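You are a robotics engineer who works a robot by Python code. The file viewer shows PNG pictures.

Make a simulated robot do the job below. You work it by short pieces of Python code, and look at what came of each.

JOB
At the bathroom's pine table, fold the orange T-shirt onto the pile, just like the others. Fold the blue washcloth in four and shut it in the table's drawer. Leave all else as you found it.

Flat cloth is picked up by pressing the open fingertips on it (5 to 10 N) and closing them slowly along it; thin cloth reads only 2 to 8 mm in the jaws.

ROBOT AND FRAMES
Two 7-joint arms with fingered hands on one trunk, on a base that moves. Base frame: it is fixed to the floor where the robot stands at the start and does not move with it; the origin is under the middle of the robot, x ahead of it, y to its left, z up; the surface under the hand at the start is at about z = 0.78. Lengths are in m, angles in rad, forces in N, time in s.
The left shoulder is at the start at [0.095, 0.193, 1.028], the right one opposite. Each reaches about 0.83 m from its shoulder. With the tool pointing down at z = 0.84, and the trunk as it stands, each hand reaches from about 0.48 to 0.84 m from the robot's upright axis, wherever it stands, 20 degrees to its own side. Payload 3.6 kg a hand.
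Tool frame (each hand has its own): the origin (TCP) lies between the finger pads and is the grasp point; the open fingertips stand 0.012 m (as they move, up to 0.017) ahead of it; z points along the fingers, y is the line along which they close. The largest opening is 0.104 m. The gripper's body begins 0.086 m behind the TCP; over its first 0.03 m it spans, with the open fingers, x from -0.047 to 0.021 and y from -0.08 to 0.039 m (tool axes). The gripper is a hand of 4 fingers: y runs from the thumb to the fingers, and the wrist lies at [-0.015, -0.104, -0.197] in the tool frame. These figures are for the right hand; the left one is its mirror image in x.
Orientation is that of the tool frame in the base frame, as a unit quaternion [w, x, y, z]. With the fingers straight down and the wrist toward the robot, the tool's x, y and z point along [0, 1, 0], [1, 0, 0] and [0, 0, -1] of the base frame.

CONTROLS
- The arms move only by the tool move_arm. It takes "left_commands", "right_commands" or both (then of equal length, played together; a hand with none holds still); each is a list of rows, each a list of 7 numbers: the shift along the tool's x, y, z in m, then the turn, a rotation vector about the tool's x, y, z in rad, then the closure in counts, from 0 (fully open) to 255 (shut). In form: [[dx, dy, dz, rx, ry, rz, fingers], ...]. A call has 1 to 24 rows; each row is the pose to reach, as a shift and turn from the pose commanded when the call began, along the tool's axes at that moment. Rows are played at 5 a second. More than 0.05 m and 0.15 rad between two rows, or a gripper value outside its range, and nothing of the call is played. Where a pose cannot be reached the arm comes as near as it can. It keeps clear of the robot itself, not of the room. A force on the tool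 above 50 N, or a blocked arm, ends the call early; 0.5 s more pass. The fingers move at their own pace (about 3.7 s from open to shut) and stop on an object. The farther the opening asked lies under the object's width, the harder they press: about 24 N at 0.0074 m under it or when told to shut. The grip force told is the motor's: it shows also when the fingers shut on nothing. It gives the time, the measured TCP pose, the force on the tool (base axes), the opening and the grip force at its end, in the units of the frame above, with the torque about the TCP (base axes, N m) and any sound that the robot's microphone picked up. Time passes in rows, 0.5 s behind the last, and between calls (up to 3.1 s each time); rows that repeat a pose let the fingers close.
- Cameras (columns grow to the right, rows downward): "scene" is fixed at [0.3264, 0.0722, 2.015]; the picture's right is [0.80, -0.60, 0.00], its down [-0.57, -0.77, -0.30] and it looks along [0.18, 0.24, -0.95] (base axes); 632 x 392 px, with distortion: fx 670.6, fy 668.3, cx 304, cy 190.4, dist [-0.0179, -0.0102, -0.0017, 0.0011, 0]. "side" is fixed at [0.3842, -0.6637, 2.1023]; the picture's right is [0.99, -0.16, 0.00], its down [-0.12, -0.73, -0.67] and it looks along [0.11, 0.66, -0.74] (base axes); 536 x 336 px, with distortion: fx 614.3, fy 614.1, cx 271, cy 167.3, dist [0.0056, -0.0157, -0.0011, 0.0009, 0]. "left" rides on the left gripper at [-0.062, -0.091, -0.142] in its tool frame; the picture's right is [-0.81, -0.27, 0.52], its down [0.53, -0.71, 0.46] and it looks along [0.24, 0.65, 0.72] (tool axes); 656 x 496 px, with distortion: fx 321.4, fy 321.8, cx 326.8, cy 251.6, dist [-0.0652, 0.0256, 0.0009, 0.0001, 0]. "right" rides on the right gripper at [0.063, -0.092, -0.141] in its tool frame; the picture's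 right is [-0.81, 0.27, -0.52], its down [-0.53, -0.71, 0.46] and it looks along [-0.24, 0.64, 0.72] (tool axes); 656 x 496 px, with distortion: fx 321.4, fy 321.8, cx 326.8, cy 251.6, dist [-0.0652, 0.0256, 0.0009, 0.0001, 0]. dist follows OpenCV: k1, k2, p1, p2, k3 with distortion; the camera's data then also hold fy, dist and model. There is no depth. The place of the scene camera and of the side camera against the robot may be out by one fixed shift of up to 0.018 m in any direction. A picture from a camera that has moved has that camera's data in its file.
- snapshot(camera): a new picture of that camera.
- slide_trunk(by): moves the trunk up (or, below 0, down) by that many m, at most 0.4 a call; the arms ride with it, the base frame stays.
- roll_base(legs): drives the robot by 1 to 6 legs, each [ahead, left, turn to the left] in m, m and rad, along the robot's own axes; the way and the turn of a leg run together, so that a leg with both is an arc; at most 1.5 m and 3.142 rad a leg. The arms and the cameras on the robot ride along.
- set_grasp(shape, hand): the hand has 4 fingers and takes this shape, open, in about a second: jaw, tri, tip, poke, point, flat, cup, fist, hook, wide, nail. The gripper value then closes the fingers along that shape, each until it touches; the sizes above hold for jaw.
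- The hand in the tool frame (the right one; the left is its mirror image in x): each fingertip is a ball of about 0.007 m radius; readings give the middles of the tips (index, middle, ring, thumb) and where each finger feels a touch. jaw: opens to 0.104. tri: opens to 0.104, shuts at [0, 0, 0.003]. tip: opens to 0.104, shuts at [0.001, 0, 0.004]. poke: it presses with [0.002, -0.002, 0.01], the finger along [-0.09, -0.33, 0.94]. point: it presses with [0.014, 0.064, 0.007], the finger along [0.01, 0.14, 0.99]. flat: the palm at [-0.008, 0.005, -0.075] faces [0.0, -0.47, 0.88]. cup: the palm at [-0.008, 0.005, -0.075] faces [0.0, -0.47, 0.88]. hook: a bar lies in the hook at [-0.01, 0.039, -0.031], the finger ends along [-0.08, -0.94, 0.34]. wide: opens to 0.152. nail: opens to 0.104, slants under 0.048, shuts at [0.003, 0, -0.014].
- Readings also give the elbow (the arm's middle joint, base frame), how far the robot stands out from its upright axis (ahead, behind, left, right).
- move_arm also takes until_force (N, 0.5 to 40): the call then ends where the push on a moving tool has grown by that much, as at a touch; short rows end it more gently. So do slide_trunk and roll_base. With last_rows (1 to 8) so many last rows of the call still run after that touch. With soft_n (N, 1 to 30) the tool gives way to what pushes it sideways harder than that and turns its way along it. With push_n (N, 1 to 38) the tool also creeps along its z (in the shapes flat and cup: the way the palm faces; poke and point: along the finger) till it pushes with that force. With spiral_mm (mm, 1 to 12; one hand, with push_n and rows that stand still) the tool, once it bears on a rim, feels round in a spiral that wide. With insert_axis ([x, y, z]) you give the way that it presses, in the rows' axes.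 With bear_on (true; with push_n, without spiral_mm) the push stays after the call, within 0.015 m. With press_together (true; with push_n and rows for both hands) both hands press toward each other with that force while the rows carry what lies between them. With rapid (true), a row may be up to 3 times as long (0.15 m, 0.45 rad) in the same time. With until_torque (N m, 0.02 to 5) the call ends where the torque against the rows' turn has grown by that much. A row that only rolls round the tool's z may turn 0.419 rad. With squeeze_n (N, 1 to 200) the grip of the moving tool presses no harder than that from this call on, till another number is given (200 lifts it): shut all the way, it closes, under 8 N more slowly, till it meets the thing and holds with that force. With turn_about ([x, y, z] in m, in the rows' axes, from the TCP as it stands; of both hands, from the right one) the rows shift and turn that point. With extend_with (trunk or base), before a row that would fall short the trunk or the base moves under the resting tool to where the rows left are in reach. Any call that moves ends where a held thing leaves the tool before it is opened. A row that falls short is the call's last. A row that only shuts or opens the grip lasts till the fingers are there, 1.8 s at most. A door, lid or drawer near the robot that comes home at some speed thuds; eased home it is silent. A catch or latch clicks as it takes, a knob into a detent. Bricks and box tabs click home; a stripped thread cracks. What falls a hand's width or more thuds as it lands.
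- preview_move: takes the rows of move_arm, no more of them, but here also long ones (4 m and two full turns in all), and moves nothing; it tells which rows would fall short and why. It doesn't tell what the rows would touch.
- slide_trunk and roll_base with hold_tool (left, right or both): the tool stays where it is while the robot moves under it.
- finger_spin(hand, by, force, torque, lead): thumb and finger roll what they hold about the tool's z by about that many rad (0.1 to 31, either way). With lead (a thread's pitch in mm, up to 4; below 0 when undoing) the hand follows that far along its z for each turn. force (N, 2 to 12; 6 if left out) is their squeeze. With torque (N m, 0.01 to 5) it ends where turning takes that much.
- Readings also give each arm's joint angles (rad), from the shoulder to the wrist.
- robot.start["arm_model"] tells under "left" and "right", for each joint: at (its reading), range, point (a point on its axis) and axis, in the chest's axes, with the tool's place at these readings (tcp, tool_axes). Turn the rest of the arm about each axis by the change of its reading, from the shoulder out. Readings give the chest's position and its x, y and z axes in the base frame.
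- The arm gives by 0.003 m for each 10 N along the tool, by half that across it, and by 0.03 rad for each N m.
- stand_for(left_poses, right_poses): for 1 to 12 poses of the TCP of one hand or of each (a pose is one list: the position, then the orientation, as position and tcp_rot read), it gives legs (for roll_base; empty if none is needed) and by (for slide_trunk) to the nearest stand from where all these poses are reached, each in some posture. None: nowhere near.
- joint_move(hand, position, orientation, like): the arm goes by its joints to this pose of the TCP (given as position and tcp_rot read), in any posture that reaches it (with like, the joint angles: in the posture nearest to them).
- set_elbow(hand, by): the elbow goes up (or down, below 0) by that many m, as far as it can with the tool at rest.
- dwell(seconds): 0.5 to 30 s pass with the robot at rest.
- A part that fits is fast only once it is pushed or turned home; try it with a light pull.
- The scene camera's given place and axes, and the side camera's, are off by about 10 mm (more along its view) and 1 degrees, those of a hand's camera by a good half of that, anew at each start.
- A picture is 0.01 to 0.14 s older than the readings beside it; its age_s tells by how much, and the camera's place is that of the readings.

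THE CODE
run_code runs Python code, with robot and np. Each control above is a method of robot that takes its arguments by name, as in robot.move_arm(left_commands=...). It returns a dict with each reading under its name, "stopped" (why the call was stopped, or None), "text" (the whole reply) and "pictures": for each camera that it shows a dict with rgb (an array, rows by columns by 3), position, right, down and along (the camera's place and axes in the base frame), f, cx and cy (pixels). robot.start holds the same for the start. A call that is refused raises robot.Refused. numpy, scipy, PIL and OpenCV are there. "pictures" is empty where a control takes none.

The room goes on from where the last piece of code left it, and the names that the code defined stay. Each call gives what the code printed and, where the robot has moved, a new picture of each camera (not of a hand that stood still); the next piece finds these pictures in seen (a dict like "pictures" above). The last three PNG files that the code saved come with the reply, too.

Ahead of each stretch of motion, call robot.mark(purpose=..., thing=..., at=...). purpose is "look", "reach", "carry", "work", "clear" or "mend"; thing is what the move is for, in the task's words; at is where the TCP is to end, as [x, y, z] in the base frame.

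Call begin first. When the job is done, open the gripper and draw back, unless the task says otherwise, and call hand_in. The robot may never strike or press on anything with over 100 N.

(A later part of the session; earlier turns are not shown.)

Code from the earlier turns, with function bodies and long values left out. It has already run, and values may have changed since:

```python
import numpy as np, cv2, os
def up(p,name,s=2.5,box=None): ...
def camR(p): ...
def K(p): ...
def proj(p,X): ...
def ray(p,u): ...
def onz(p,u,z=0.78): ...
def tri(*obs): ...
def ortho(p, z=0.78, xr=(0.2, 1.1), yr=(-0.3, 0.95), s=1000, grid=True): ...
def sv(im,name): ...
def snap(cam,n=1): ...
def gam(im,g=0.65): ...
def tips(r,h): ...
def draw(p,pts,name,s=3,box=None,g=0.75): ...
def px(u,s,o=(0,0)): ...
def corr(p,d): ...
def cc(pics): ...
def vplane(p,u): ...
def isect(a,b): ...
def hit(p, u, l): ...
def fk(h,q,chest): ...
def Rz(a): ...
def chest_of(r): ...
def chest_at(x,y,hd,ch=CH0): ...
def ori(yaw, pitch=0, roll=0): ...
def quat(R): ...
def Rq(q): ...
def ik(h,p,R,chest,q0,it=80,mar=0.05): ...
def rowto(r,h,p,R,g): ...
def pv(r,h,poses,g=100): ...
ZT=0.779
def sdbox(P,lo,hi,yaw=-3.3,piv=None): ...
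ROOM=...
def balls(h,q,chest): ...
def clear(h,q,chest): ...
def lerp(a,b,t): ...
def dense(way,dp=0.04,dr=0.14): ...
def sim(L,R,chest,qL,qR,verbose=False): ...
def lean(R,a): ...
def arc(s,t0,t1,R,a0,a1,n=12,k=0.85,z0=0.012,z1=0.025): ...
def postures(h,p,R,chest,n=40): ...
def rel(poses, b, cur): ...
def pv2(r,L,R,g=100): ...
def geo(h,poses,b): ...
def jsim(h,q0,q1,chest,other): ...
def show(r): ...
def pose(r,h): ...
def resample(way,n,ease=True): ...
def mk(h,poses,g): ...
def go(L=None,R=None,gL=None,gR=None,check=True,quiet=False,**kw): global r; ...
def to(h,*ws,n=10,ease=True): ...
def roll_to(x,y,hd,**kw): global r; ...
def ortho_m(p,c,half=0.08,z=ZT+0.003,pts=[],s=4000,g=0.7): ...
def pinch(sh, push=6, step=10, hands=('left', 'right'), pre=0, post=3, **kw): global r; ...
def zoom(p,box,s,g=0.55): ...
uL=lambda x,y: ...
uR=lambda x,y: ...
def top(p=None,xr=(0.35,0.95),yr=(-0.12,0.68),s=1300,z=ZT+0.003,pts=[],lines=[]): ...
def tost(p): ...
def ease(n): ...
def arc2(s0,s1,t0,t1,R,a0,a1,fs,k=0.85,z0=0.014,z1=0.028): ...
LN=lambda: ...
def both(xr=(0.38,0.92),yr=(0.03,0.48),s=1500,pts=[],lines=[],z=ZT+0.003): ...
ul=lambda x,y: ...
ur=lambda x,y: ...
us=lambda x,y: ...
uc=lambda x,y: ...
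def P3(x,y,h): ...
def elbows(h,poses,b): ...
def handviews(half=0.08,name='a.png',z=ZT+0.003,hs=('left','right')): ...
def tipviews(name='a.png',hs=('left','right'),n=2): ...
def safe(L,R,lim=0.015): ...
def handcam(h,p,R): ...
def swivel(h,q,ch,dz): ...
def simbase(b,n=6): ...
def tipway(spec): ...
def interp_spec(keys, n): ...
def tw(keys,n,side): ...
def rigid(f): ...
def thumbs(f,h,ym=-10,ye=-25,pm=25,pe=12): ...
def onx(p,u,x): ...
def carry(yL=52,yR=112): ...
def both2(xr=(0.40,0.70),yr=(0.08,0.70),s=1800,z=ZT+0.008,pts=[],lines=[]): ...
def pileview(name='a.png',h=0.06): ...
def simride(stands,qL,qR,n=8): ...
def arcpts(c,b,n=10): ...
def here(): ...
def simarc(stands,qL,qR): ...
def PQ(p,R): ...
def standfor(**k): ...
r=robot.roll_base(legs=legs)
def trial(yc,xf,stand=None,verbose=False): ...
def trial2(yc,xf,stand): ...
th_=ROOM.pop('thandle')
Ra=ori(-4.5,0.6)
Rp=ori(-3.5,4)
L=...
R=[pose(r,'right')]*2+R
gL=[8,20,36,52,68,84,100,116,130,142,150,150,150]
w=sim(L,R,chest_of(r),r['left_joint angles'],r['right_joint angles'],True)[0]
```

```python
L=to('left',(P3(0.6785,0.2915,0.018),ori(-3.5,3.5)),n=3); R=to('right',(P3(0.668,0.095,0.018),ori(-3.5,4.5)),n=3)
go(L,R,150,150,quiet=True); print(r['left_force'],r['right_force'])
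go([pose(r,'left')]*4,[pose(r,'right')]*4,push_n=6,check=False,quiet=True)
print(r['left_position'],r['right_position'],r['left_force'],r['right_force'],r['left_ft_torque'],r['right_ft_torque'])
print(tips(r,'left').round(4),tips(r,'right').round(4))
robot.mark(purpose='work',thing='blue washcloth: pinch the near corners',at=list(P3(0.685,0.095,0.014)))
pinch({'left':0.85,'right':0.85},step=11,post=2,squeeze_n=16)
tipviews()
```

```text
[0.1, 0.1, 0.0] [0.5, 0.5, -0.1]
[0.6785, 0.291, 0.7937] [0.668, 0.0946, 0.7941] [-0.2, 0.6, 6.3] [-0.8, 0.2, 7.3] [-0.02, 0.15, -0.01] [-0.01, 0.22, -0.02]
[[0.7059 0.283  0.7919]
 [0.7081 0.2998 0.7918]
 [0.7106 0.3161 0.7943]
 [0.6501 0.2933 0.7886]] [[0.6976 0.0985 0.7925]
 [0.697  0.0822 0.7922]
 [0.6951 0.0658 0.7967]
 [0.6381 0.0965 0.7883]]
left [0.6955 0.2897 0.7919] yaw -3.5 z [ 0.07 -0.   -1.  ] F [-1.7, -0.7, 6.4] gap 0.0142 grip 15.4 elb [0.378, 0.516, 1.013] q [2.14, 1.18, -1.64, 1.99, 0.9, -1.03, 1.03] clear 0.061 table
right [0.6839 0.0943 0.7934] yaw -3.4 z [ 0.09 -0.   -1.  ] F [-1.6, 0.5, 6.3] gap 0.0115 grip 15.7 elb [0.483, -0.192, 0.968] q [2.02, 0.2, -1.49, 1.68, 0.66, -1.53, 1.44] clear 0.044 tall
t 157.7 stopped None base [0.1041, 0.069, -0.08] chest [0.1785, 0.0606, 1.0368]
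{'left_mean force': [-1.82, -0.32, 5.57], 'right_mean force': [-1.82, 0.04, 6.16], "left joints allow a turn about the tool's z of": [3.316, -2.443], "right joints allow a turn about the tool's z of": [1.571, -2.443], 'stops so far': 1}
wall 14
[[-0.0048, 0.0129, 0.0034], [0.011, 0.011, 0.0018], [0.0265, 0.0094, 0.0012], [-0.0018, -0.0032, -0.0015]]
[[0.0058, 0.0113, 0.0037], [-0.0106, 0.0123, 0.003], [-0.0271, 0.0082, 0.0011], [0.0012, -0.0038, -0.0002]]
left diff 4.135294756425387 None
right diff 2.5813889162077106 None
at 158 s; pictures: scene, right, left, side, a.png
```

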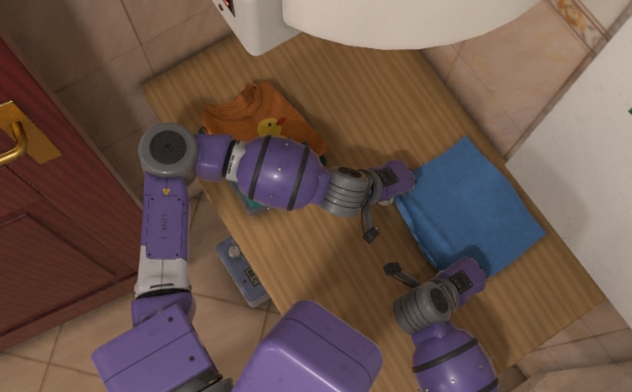

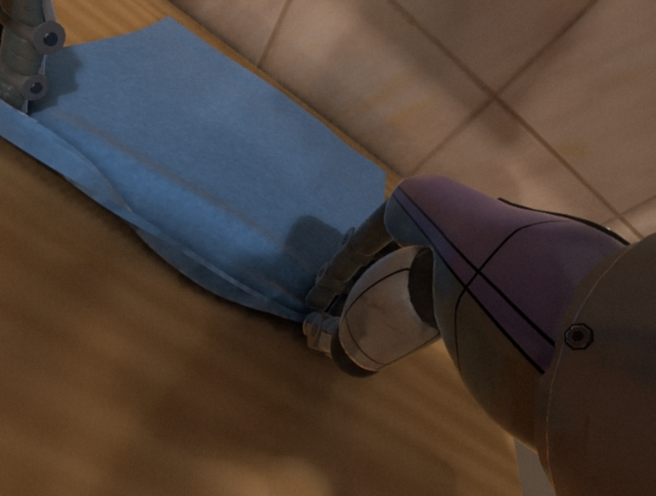

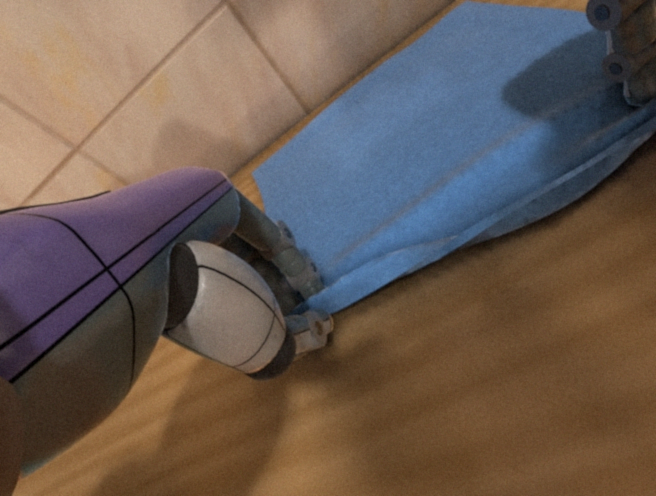

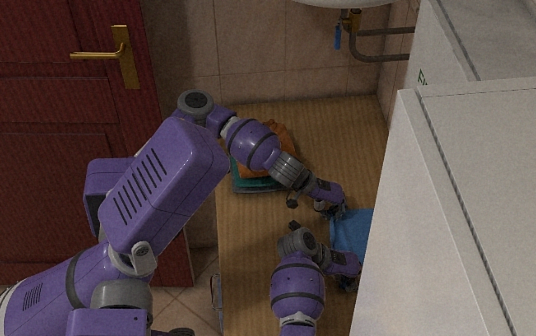

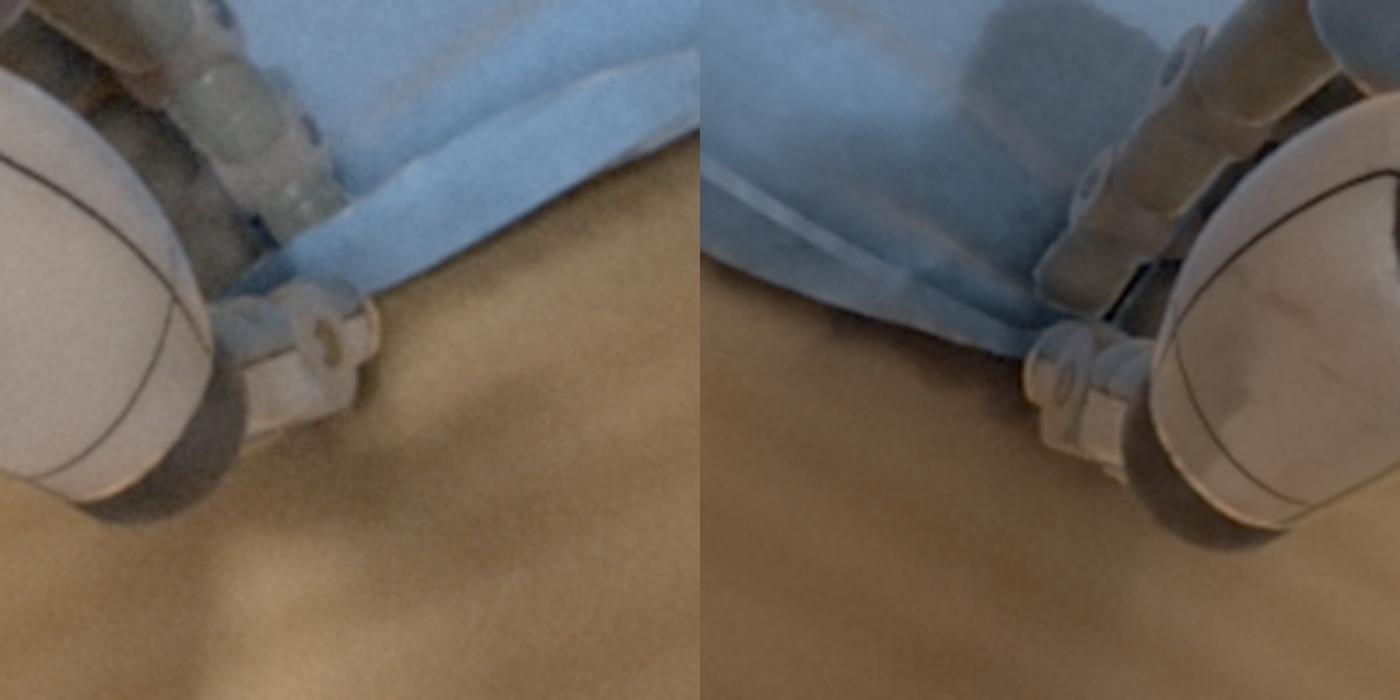

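```python
pl=snap('left',6); pr=snap('right',6)
sv(zoom(pl,(240,60,656,400),3,0.6),'a.png'); sv(zoom(pr,(0,60,416,400),3,0.6),'b.png')
sv(both((0.6,0.95),(0.0,0.38),2000),'c.png')
```

```text
left diff 6.583996156241804 None
right diff 6.9108631245082615 None
at 158 s; pictures: a.png, b.png, c.png
```

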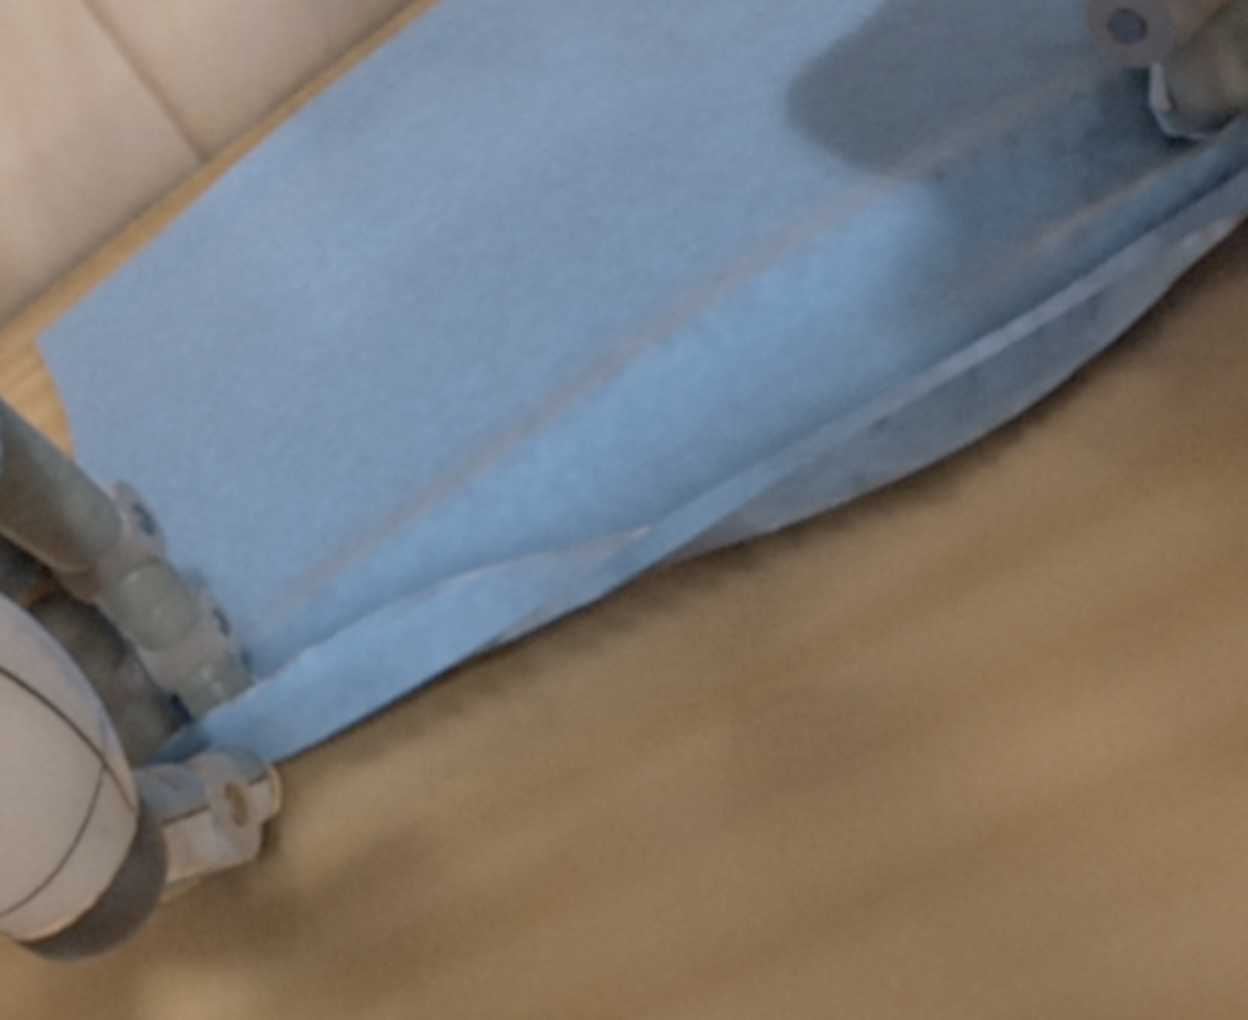

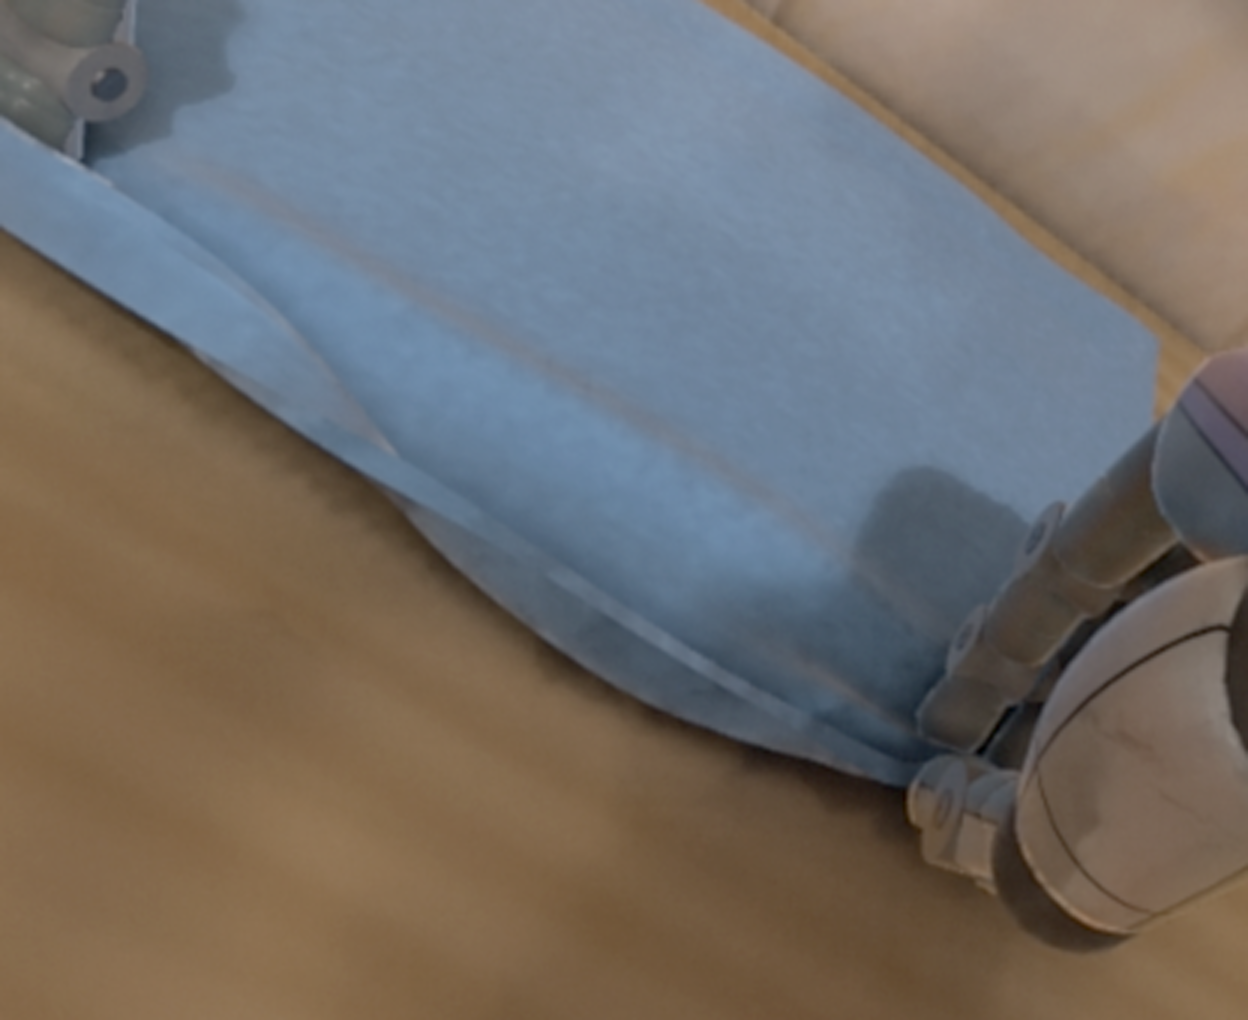

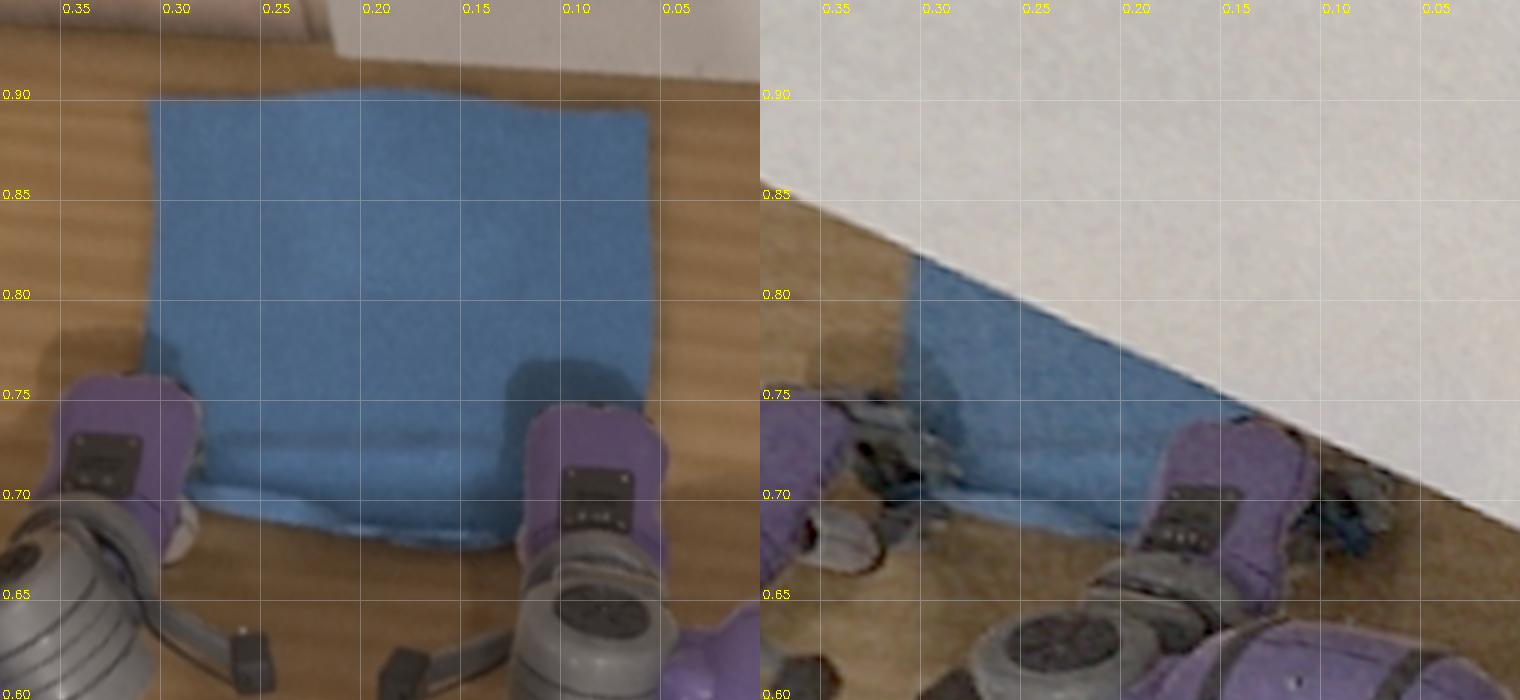

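```python
robot.mark(purpose='work',thing='blue washcloth: lift the near edge and draw it toward me',at=list(P3(0.665,0.095,0.055)))
L=to('left',(P3(0.690,0.290,0.03),ori(-3.5,5)),(P3(0.672,0.2915,0.055),ori(-3.5,8)),n=6); R=to('right',(P3(0.679,0.0945,0.03),ori(-3.5,5)),(P3(0.661,0.095,0.055),ori(-3.5,8)),n=6)
safe(L,R)
go(L,R)
print(r['left_fingertips'],r['right_fingertips'])
```

```text
{'errL': 0, 'errR': 0, 'room': (0.041, 'right tall', 4), 'arms': np.float64(0.02)}
left [0.6728 0.2926 0.8305] yaw -3.5 z [ 0.13 -0.01 -0.99] F [0.5, -0.5, -0.1] gap 0.0086 grip 15.8 elb [0.352, 0.531, 1.021] q [2.18, 1.28, -1.58, 2.14, 0.88, -1.09, 1.06] clear 0.050 door
right [0.6628 0.0948 0.8308] yaw -3.4 z [ 0.13 -0.01 -0.99] F [0.3, 0.8, -0.3] gap 0.0066 grip 15.7 elb [0.484, -0.196, 0.982] q [2.06, 0.22, -1.45, 1.82, 0.67, -1.65, 1.48] clear 0.040 tall
t 159.4 stopped None base [0.1042, 0.069, -0.08] chest [0.1798, 0.0608, 1.0366]
{"left joints allow a turn about the tool's z of": [3.665, -2.094], "right joints allow a turn about the tool's z of": [1.745, -2.967], 'stops so far': 1}
wall 8 s
[[-0.0062, 0.014, 0.0041], [0.0104, 0.0107, 0.0027], [0.0277, 0.0071, 0.0003], [-0.0035, -0.0026, 0.0005]] [[0.0065, 0.0121, 0.0036], [-0.0113, 0.0099, 0.0027], [-0.0264, 0.0061, 0.0008], [0.0005, -0.0036, 0.0009]]
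at 159 s; pictures: scene, right, left, side
```

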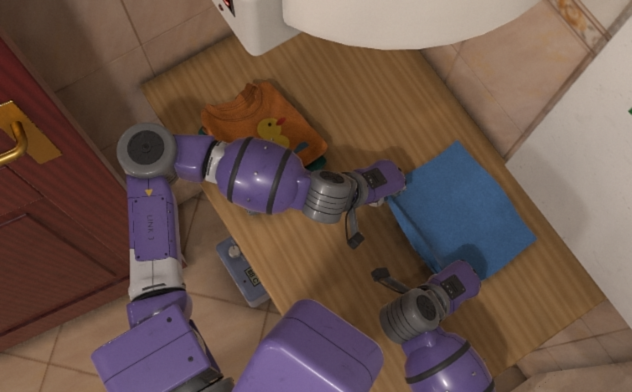

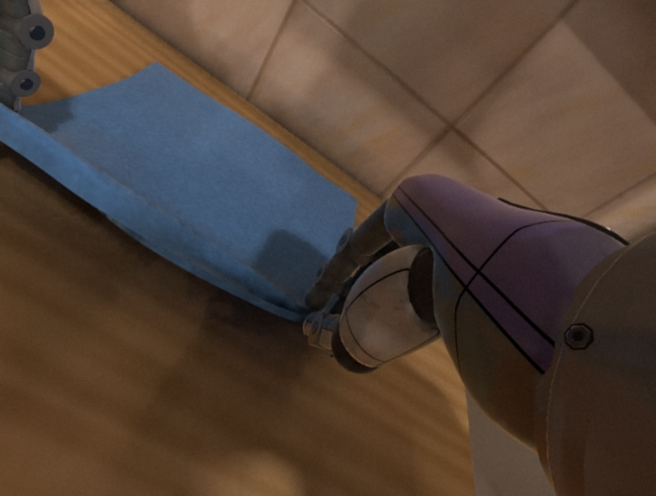

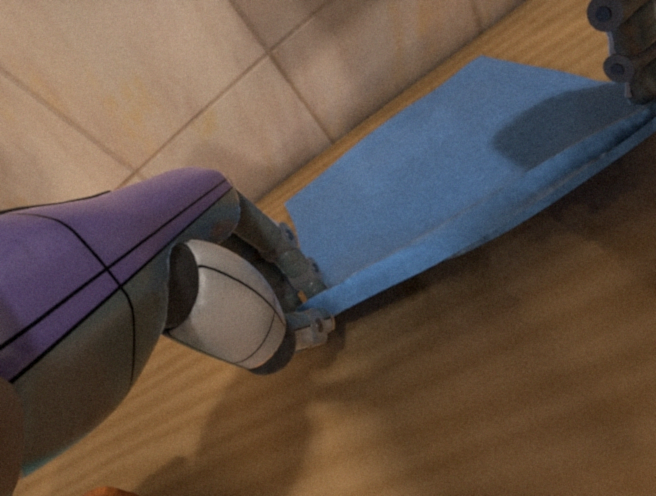

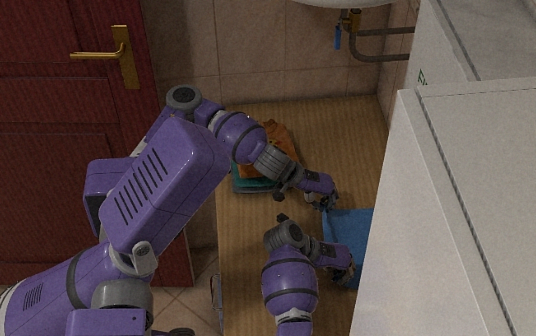

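```python
qL=np.array(r['left_joint angles']); qR=np.array(r['right_joint angles'])
w,legs=simarc([(-0.05,0.035,-4.6)],qL,qR); print(w,legs)
assert w[0]>0.03
robot.mark(purpose='carry',thing='blue washcloth: draw it to the front of the table',at=[0.509,0.061,0.831])
r=robot.roll_base(legs=legs); show(r)
sv(both((0.42,0.82),(-0.05,0.40),1700),'c.png')
```

```text
(0.037, 'left door', [0.04, 0.06, -4.59]) [[-0.15098313361986504, -0.046235630538233465, -0.00028514559173915095]]
left [0.5163 0.2558 0.8302] yaw -3.7 z [ 0.13 -0.01 -0.99] F [0.1, -0.6, -0.7] gap 0.0032 grip 15.6 elb [0.196, 0.496, 1.021] q [2.18, 1.28, -1.58, 2.14, 0.88, -1.09, 1.06] clear 0.071 dhandle
right [0.5056 0.0582 0.8304] yaw -3.6 z [ 0.13 -0.01 -0.99] F [0.4, 1.1, 0.0] gap 0.0056 grip 15.9 elb [0.326, -0.232, 0.982] q [2.06, 0.22, -1.45, 1.82, 0.67, -1.65, 1.48] clear 0.099 table
t 161.2 stopped None base [-0.0571, 0.0328, -0.083] chest [0.0226, 0.0259, 1.0366]
{'stops so far': 1}
at 161 s; pictures: scene, right, left, side, c.png
```

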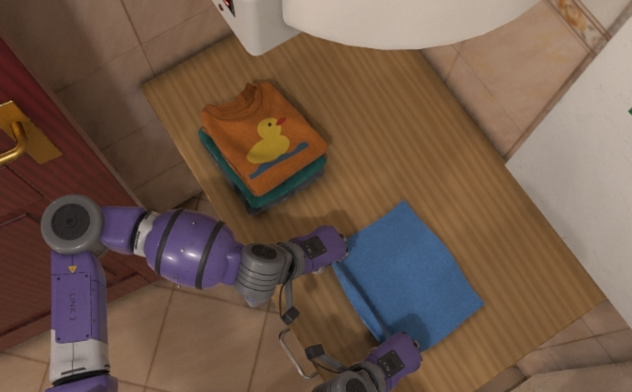

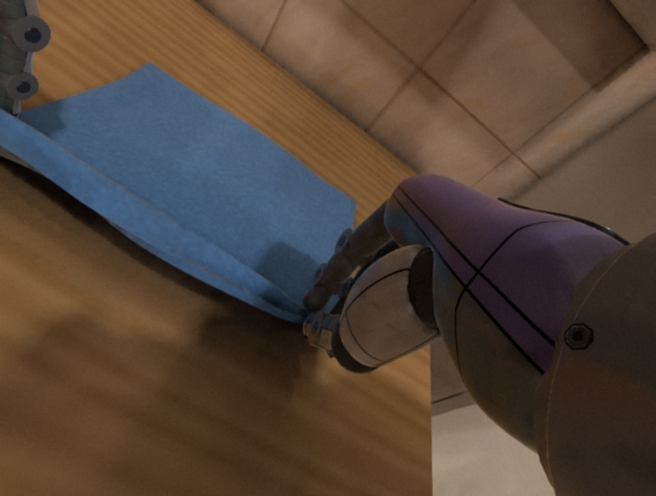

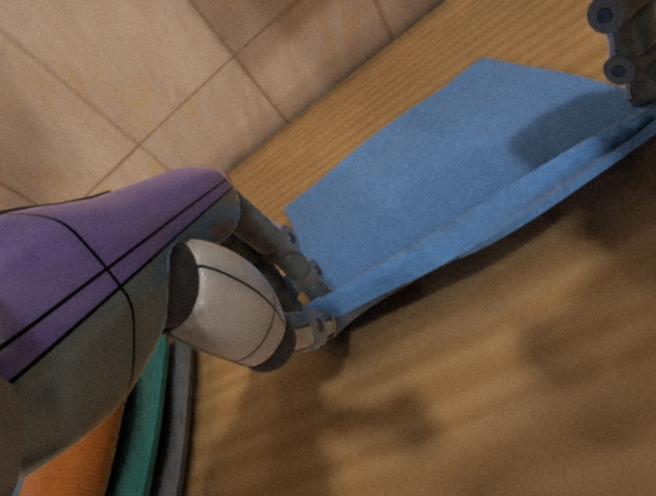

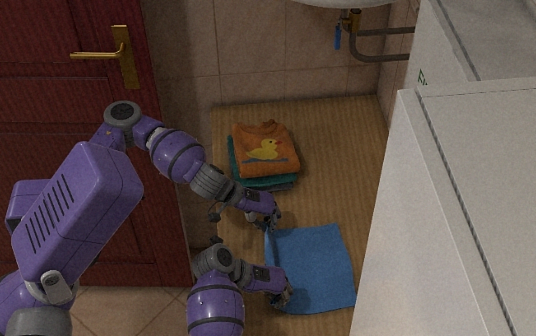

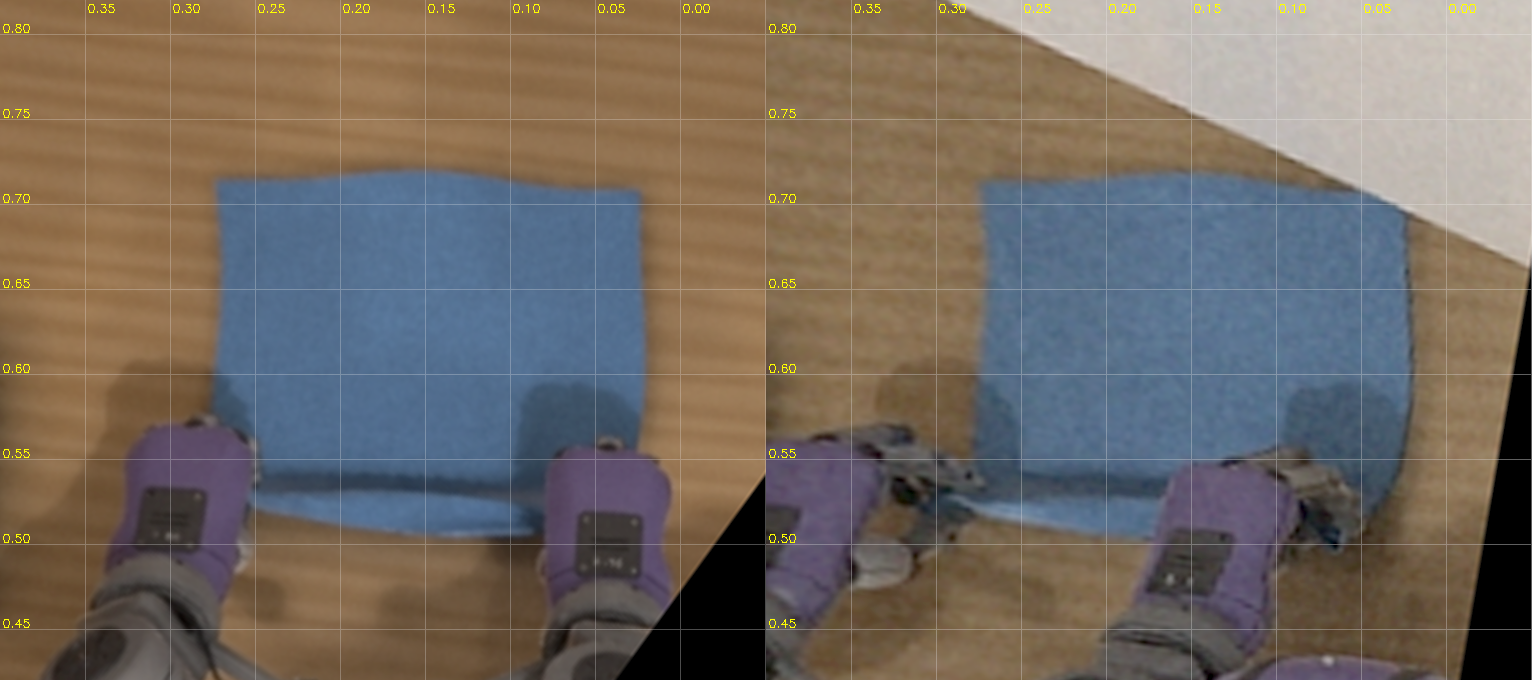

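```python
pl=snap('left',6); pr=snap('right',6)
sv(np.concatenate([zoom(pl,(250,220,450,400),4,0.55),zoom(pr,(180,220,380,400),4,0.55)],1),'a.png')
sv(np.concatenate([zoom(pr,(0,40,200,220),4,0.55),zoom(pl,(456,40,656,220),4,0.55)],1),'b.png')
ps=snap('side',8); sv(zoom(ps,(240,195,370,330),8,0.6),'c.png')
print(r['left_fingertips'],r['right_fingertips'])
```

```text
left diff 3.078801140833989 None
right diff 2.2027490247180697 None
side diff 3.000255419331912 None
[[-0.0072, 0.0122, 0.0053], [0.0109, 0.0086, 0.0045], [0.0273, 0.0038, 0.0008], [-0.0022, -0.004, 0.0013]] [[0.0067, 0.0107, 0.0042], [-0.01, 0.0091, 0.0028], [-0.0272, 0.0046, -0.0005], [0.0005, -0.0036, 0.0009]]
at 161 s; pictures: a.png, b.png, c.png
```

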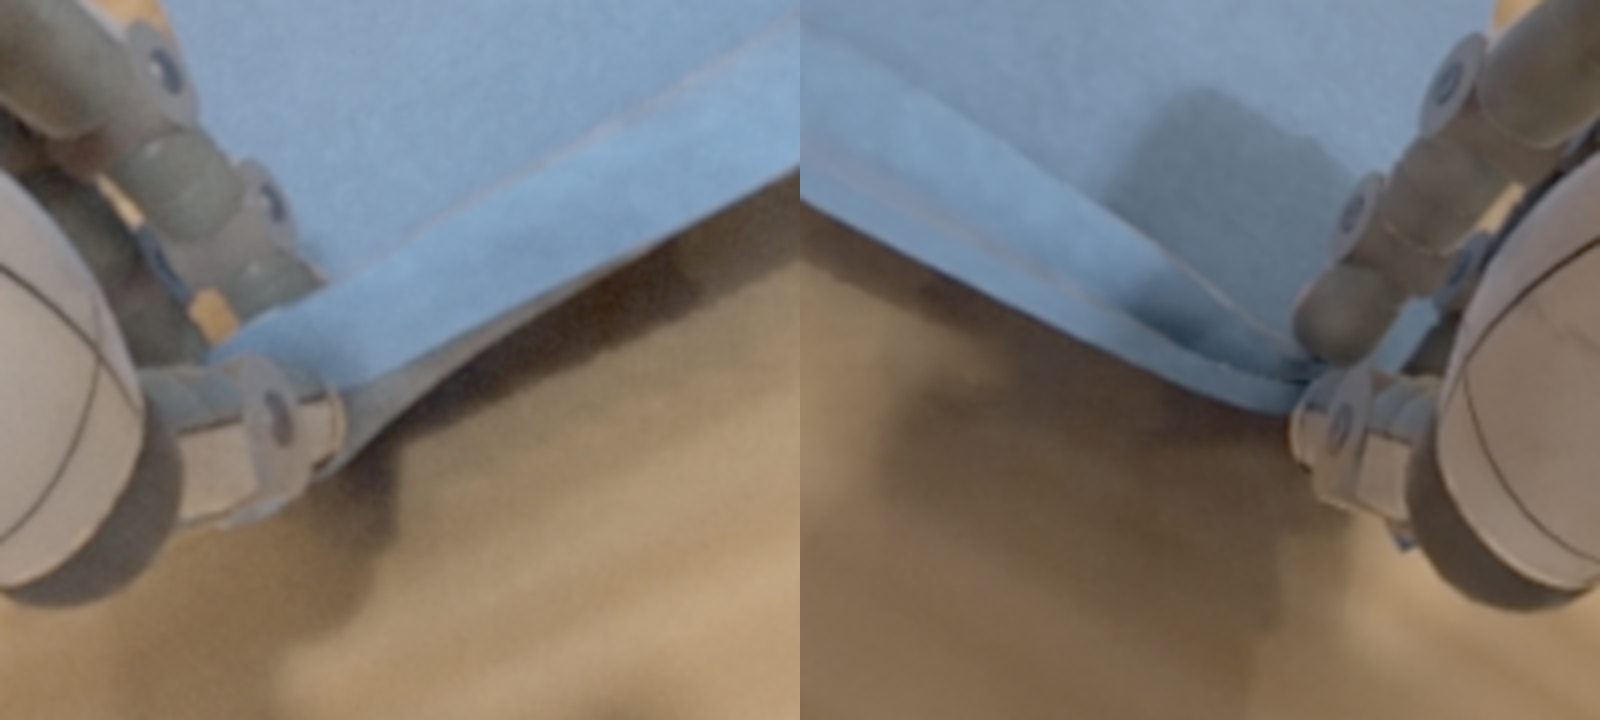

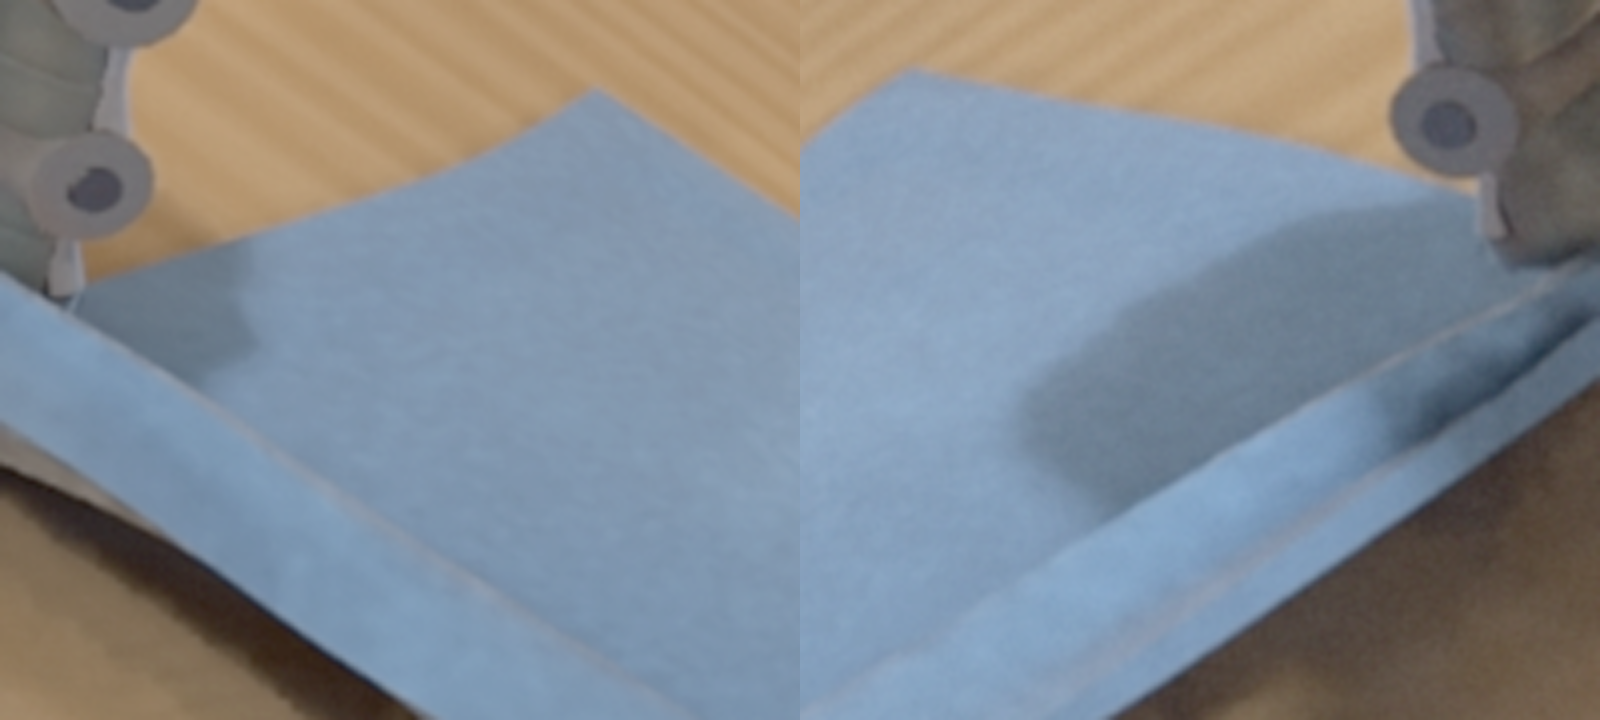

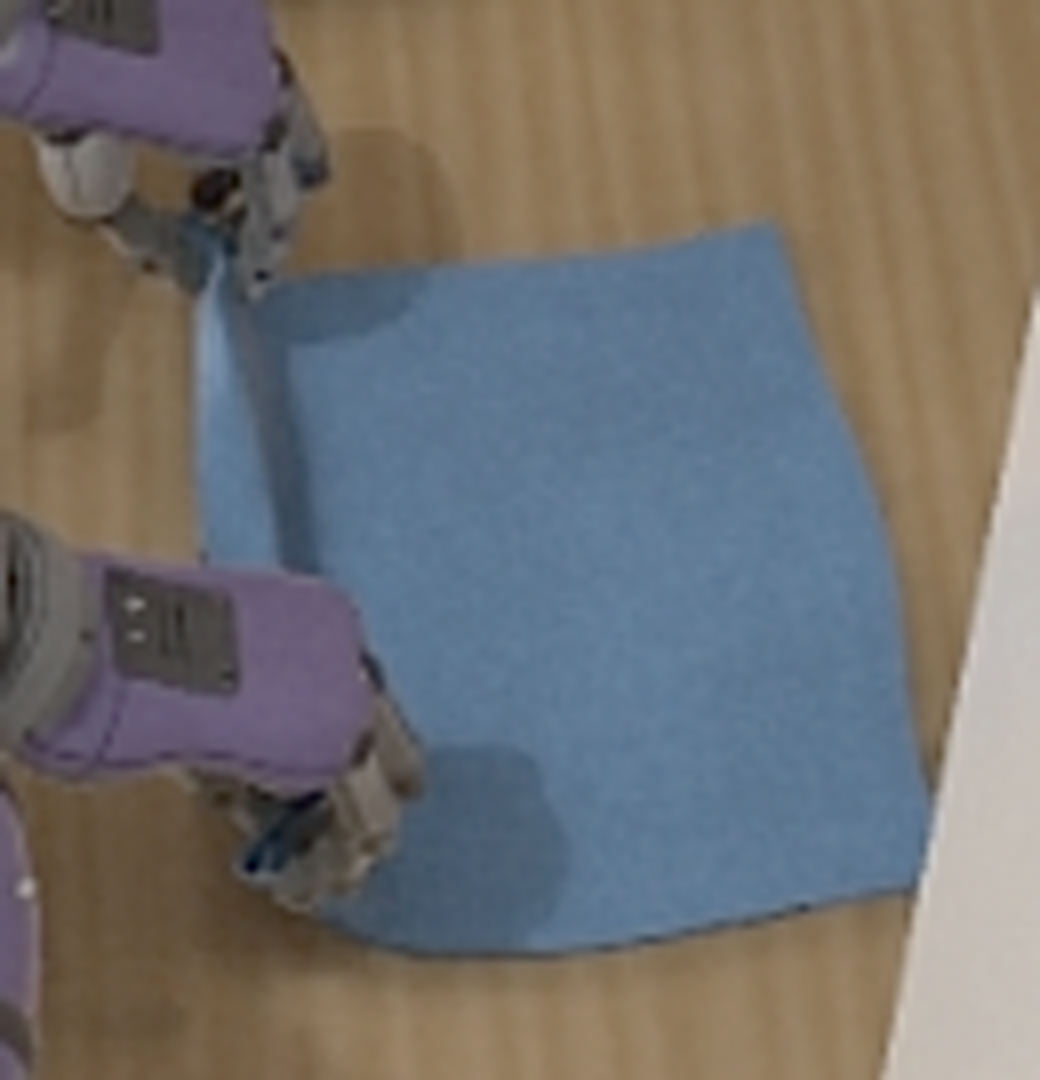

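```python
robot.mark(purpose='work',thing='blue washcloth: first fold, near edge onto far edge',at=list(P3(0.605,0.05,0.024)))
Rf=ori(-2.5,5)
L=to('left',(P3(0.499,0.255,0.078),ori(-3,6)),(P3(0.497,0.254,0.102),Rf),(P3(0.525,0.252,0.104),Rf),(P3(0.555,0.250,0.088),Rf),n=11)
R=to('right',(P3(0.490,0.058,0.078),ori(-3,6)),(P3(0.489,0.057,0.102),Rf),(P3(0.517,0.055,0.104),Rf),(P3(0.548,0.053,0.088),Rf),n=11)
safe(L,R)
go(L,R)
sv(both((0.42,0.75),(-0.05,0.35),2000),'c.png')
```

```text
{'errL': 0, 'errR': 0, 'room': (0.059, 'left dhandle', 5), 'arms': np.float64(0.021)}
left [0.5544 0.2498 0.8671] yaw -2.5 z [ 0.09 -0.   -1.  ] F [-0.2, 0.0, -0.2] gap 0.0031 grip 15.7 elb [0.231, 0.475, 1.034] q [2.26, 1.15, -1.54, 1.95, 1.04, -1.17, 0.95] clear 0.072 dhandle
right [0.5476 0.053  0.8666] yaw -2.4 z [ 0.09 -0.   -1.  ] F [0.0, 0.1, -0.4] gap 0.0055 grip 16.4 elb [0.329, -0.225, 1.003] q [2.12, 0.19, -1.37, 1.62, 0.78, -1.58, 1.3] clear 0.136 table
t 163.9 stopped None base [-0.0575, 0.0327, -0.083] chest [0.0218, 0.0259, 1.0373]
{"left joints allow a turn about the tool's z of": [3.142, -2.618], "right joints allow a turn about the tool's z of": [1.396, -2.269], 'stops so far': 1}
wall 10 s
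at 164 s; pictures: scene, right, left, side, c.png
```

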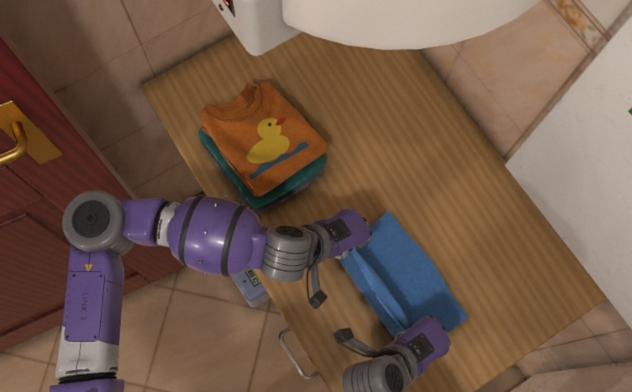

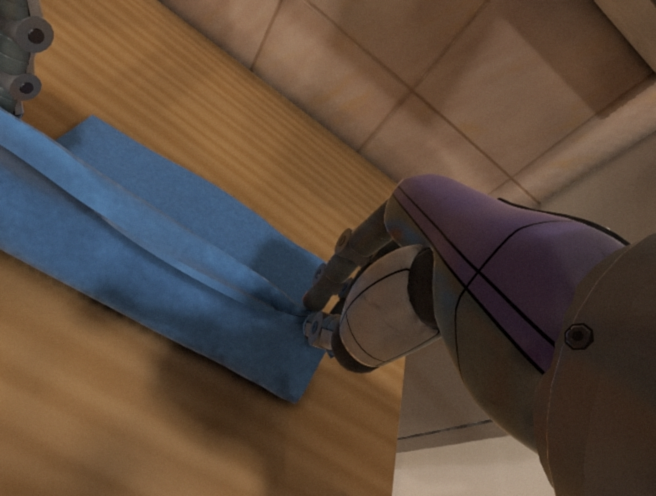

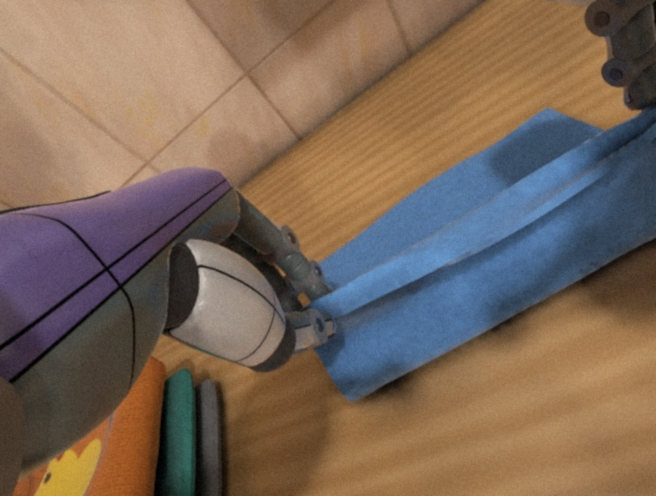

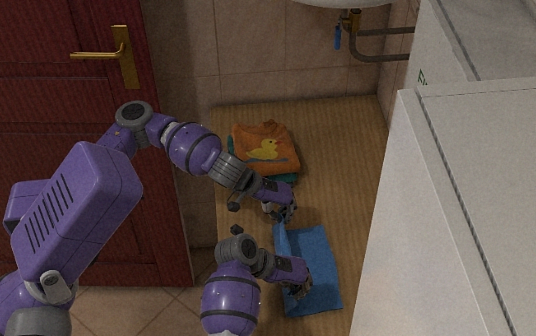

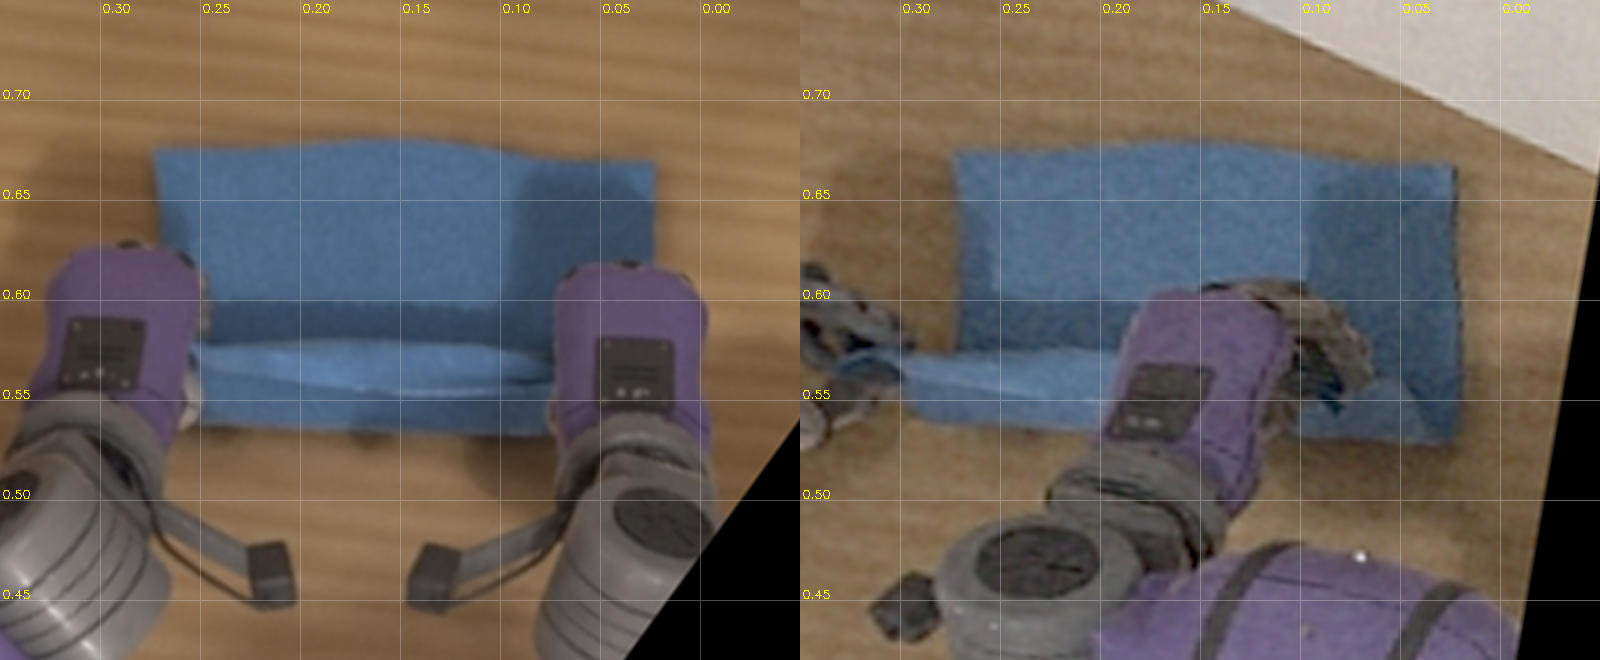

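```python
Rf=ori(-1.5,6)
L=to('left',(P3(0.598,0.248,0.080),Rf),(P3(0.633,0.247,0.053),Rf),(P3(0.651,0.2465,0.027),Rf),n=8)
R=to('right',(P3(0.592,0.051,0.080),Rf),(P3(0.628,0.050,0.053),Rf),(P3(0.646,0.0495,0.027),Rf),n=8)
safe(L,R)
go(L,R)
sv(both((0.48,0.75),(-0.05,0.35),2000),'c.png')
pl=snap('left',4); pr=snap('right',4)
sv(np.concatenate([zoom(pl,(230,170,530,450),2.6,0.6),zoom(pr,(110,170,410,450),2.6,0.6)],1),'a.png')
ps=snap('side',8); sv(zoom(ps,(250,195,370,330),7,0.6),'b.png')
```

```text
{'errL': 0, 'errR': 0, 'room': (0.074, 'left table', 7), 'arms': np.float64(0.021)}
left [0.6508 0.2464 0.8061] yaw -1.4 z [ 0.1   0.   -0.99] F [-0.1, -0.4, 0.0] gap 0.0031 grip 16.4 elb [0.287, 0.425, 1.01] q [2.14, 0.9, -1.57, 1.51, 0.99, -0.96, 0.86] clear 0.075 table
right [0.6456 0.0487 0.8072] yaw -1.9 z [ 0.1  -0.   -0.99] F [-0.2, 1.0, 0.4] gap 0.0056 grip 16.3 elb [0.332, -0.18, 0.981] q [2.06, 0.05, -1.42, 1.11, 0.72, -1.24, 1.08] clear 0.076 table
t 166.0 stopped None base [-0.0575, 0.0327, -0.083] chest [0.0217, 0.0258, 1.037]
{"left joints allow a turn about the tool's z of": [1.396, -1.92], "right joints allow a turn about the tool's z of": [0.698, -1.222], 'stops so far': 1}
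wall 9 s
left diff 3.4971643063204825 None
right diff 1.7575102855363232 None
side diff 2.989785077588249 None
at 166 s; pictures: scene, right, left, side, c.png, a.png, b.png
```

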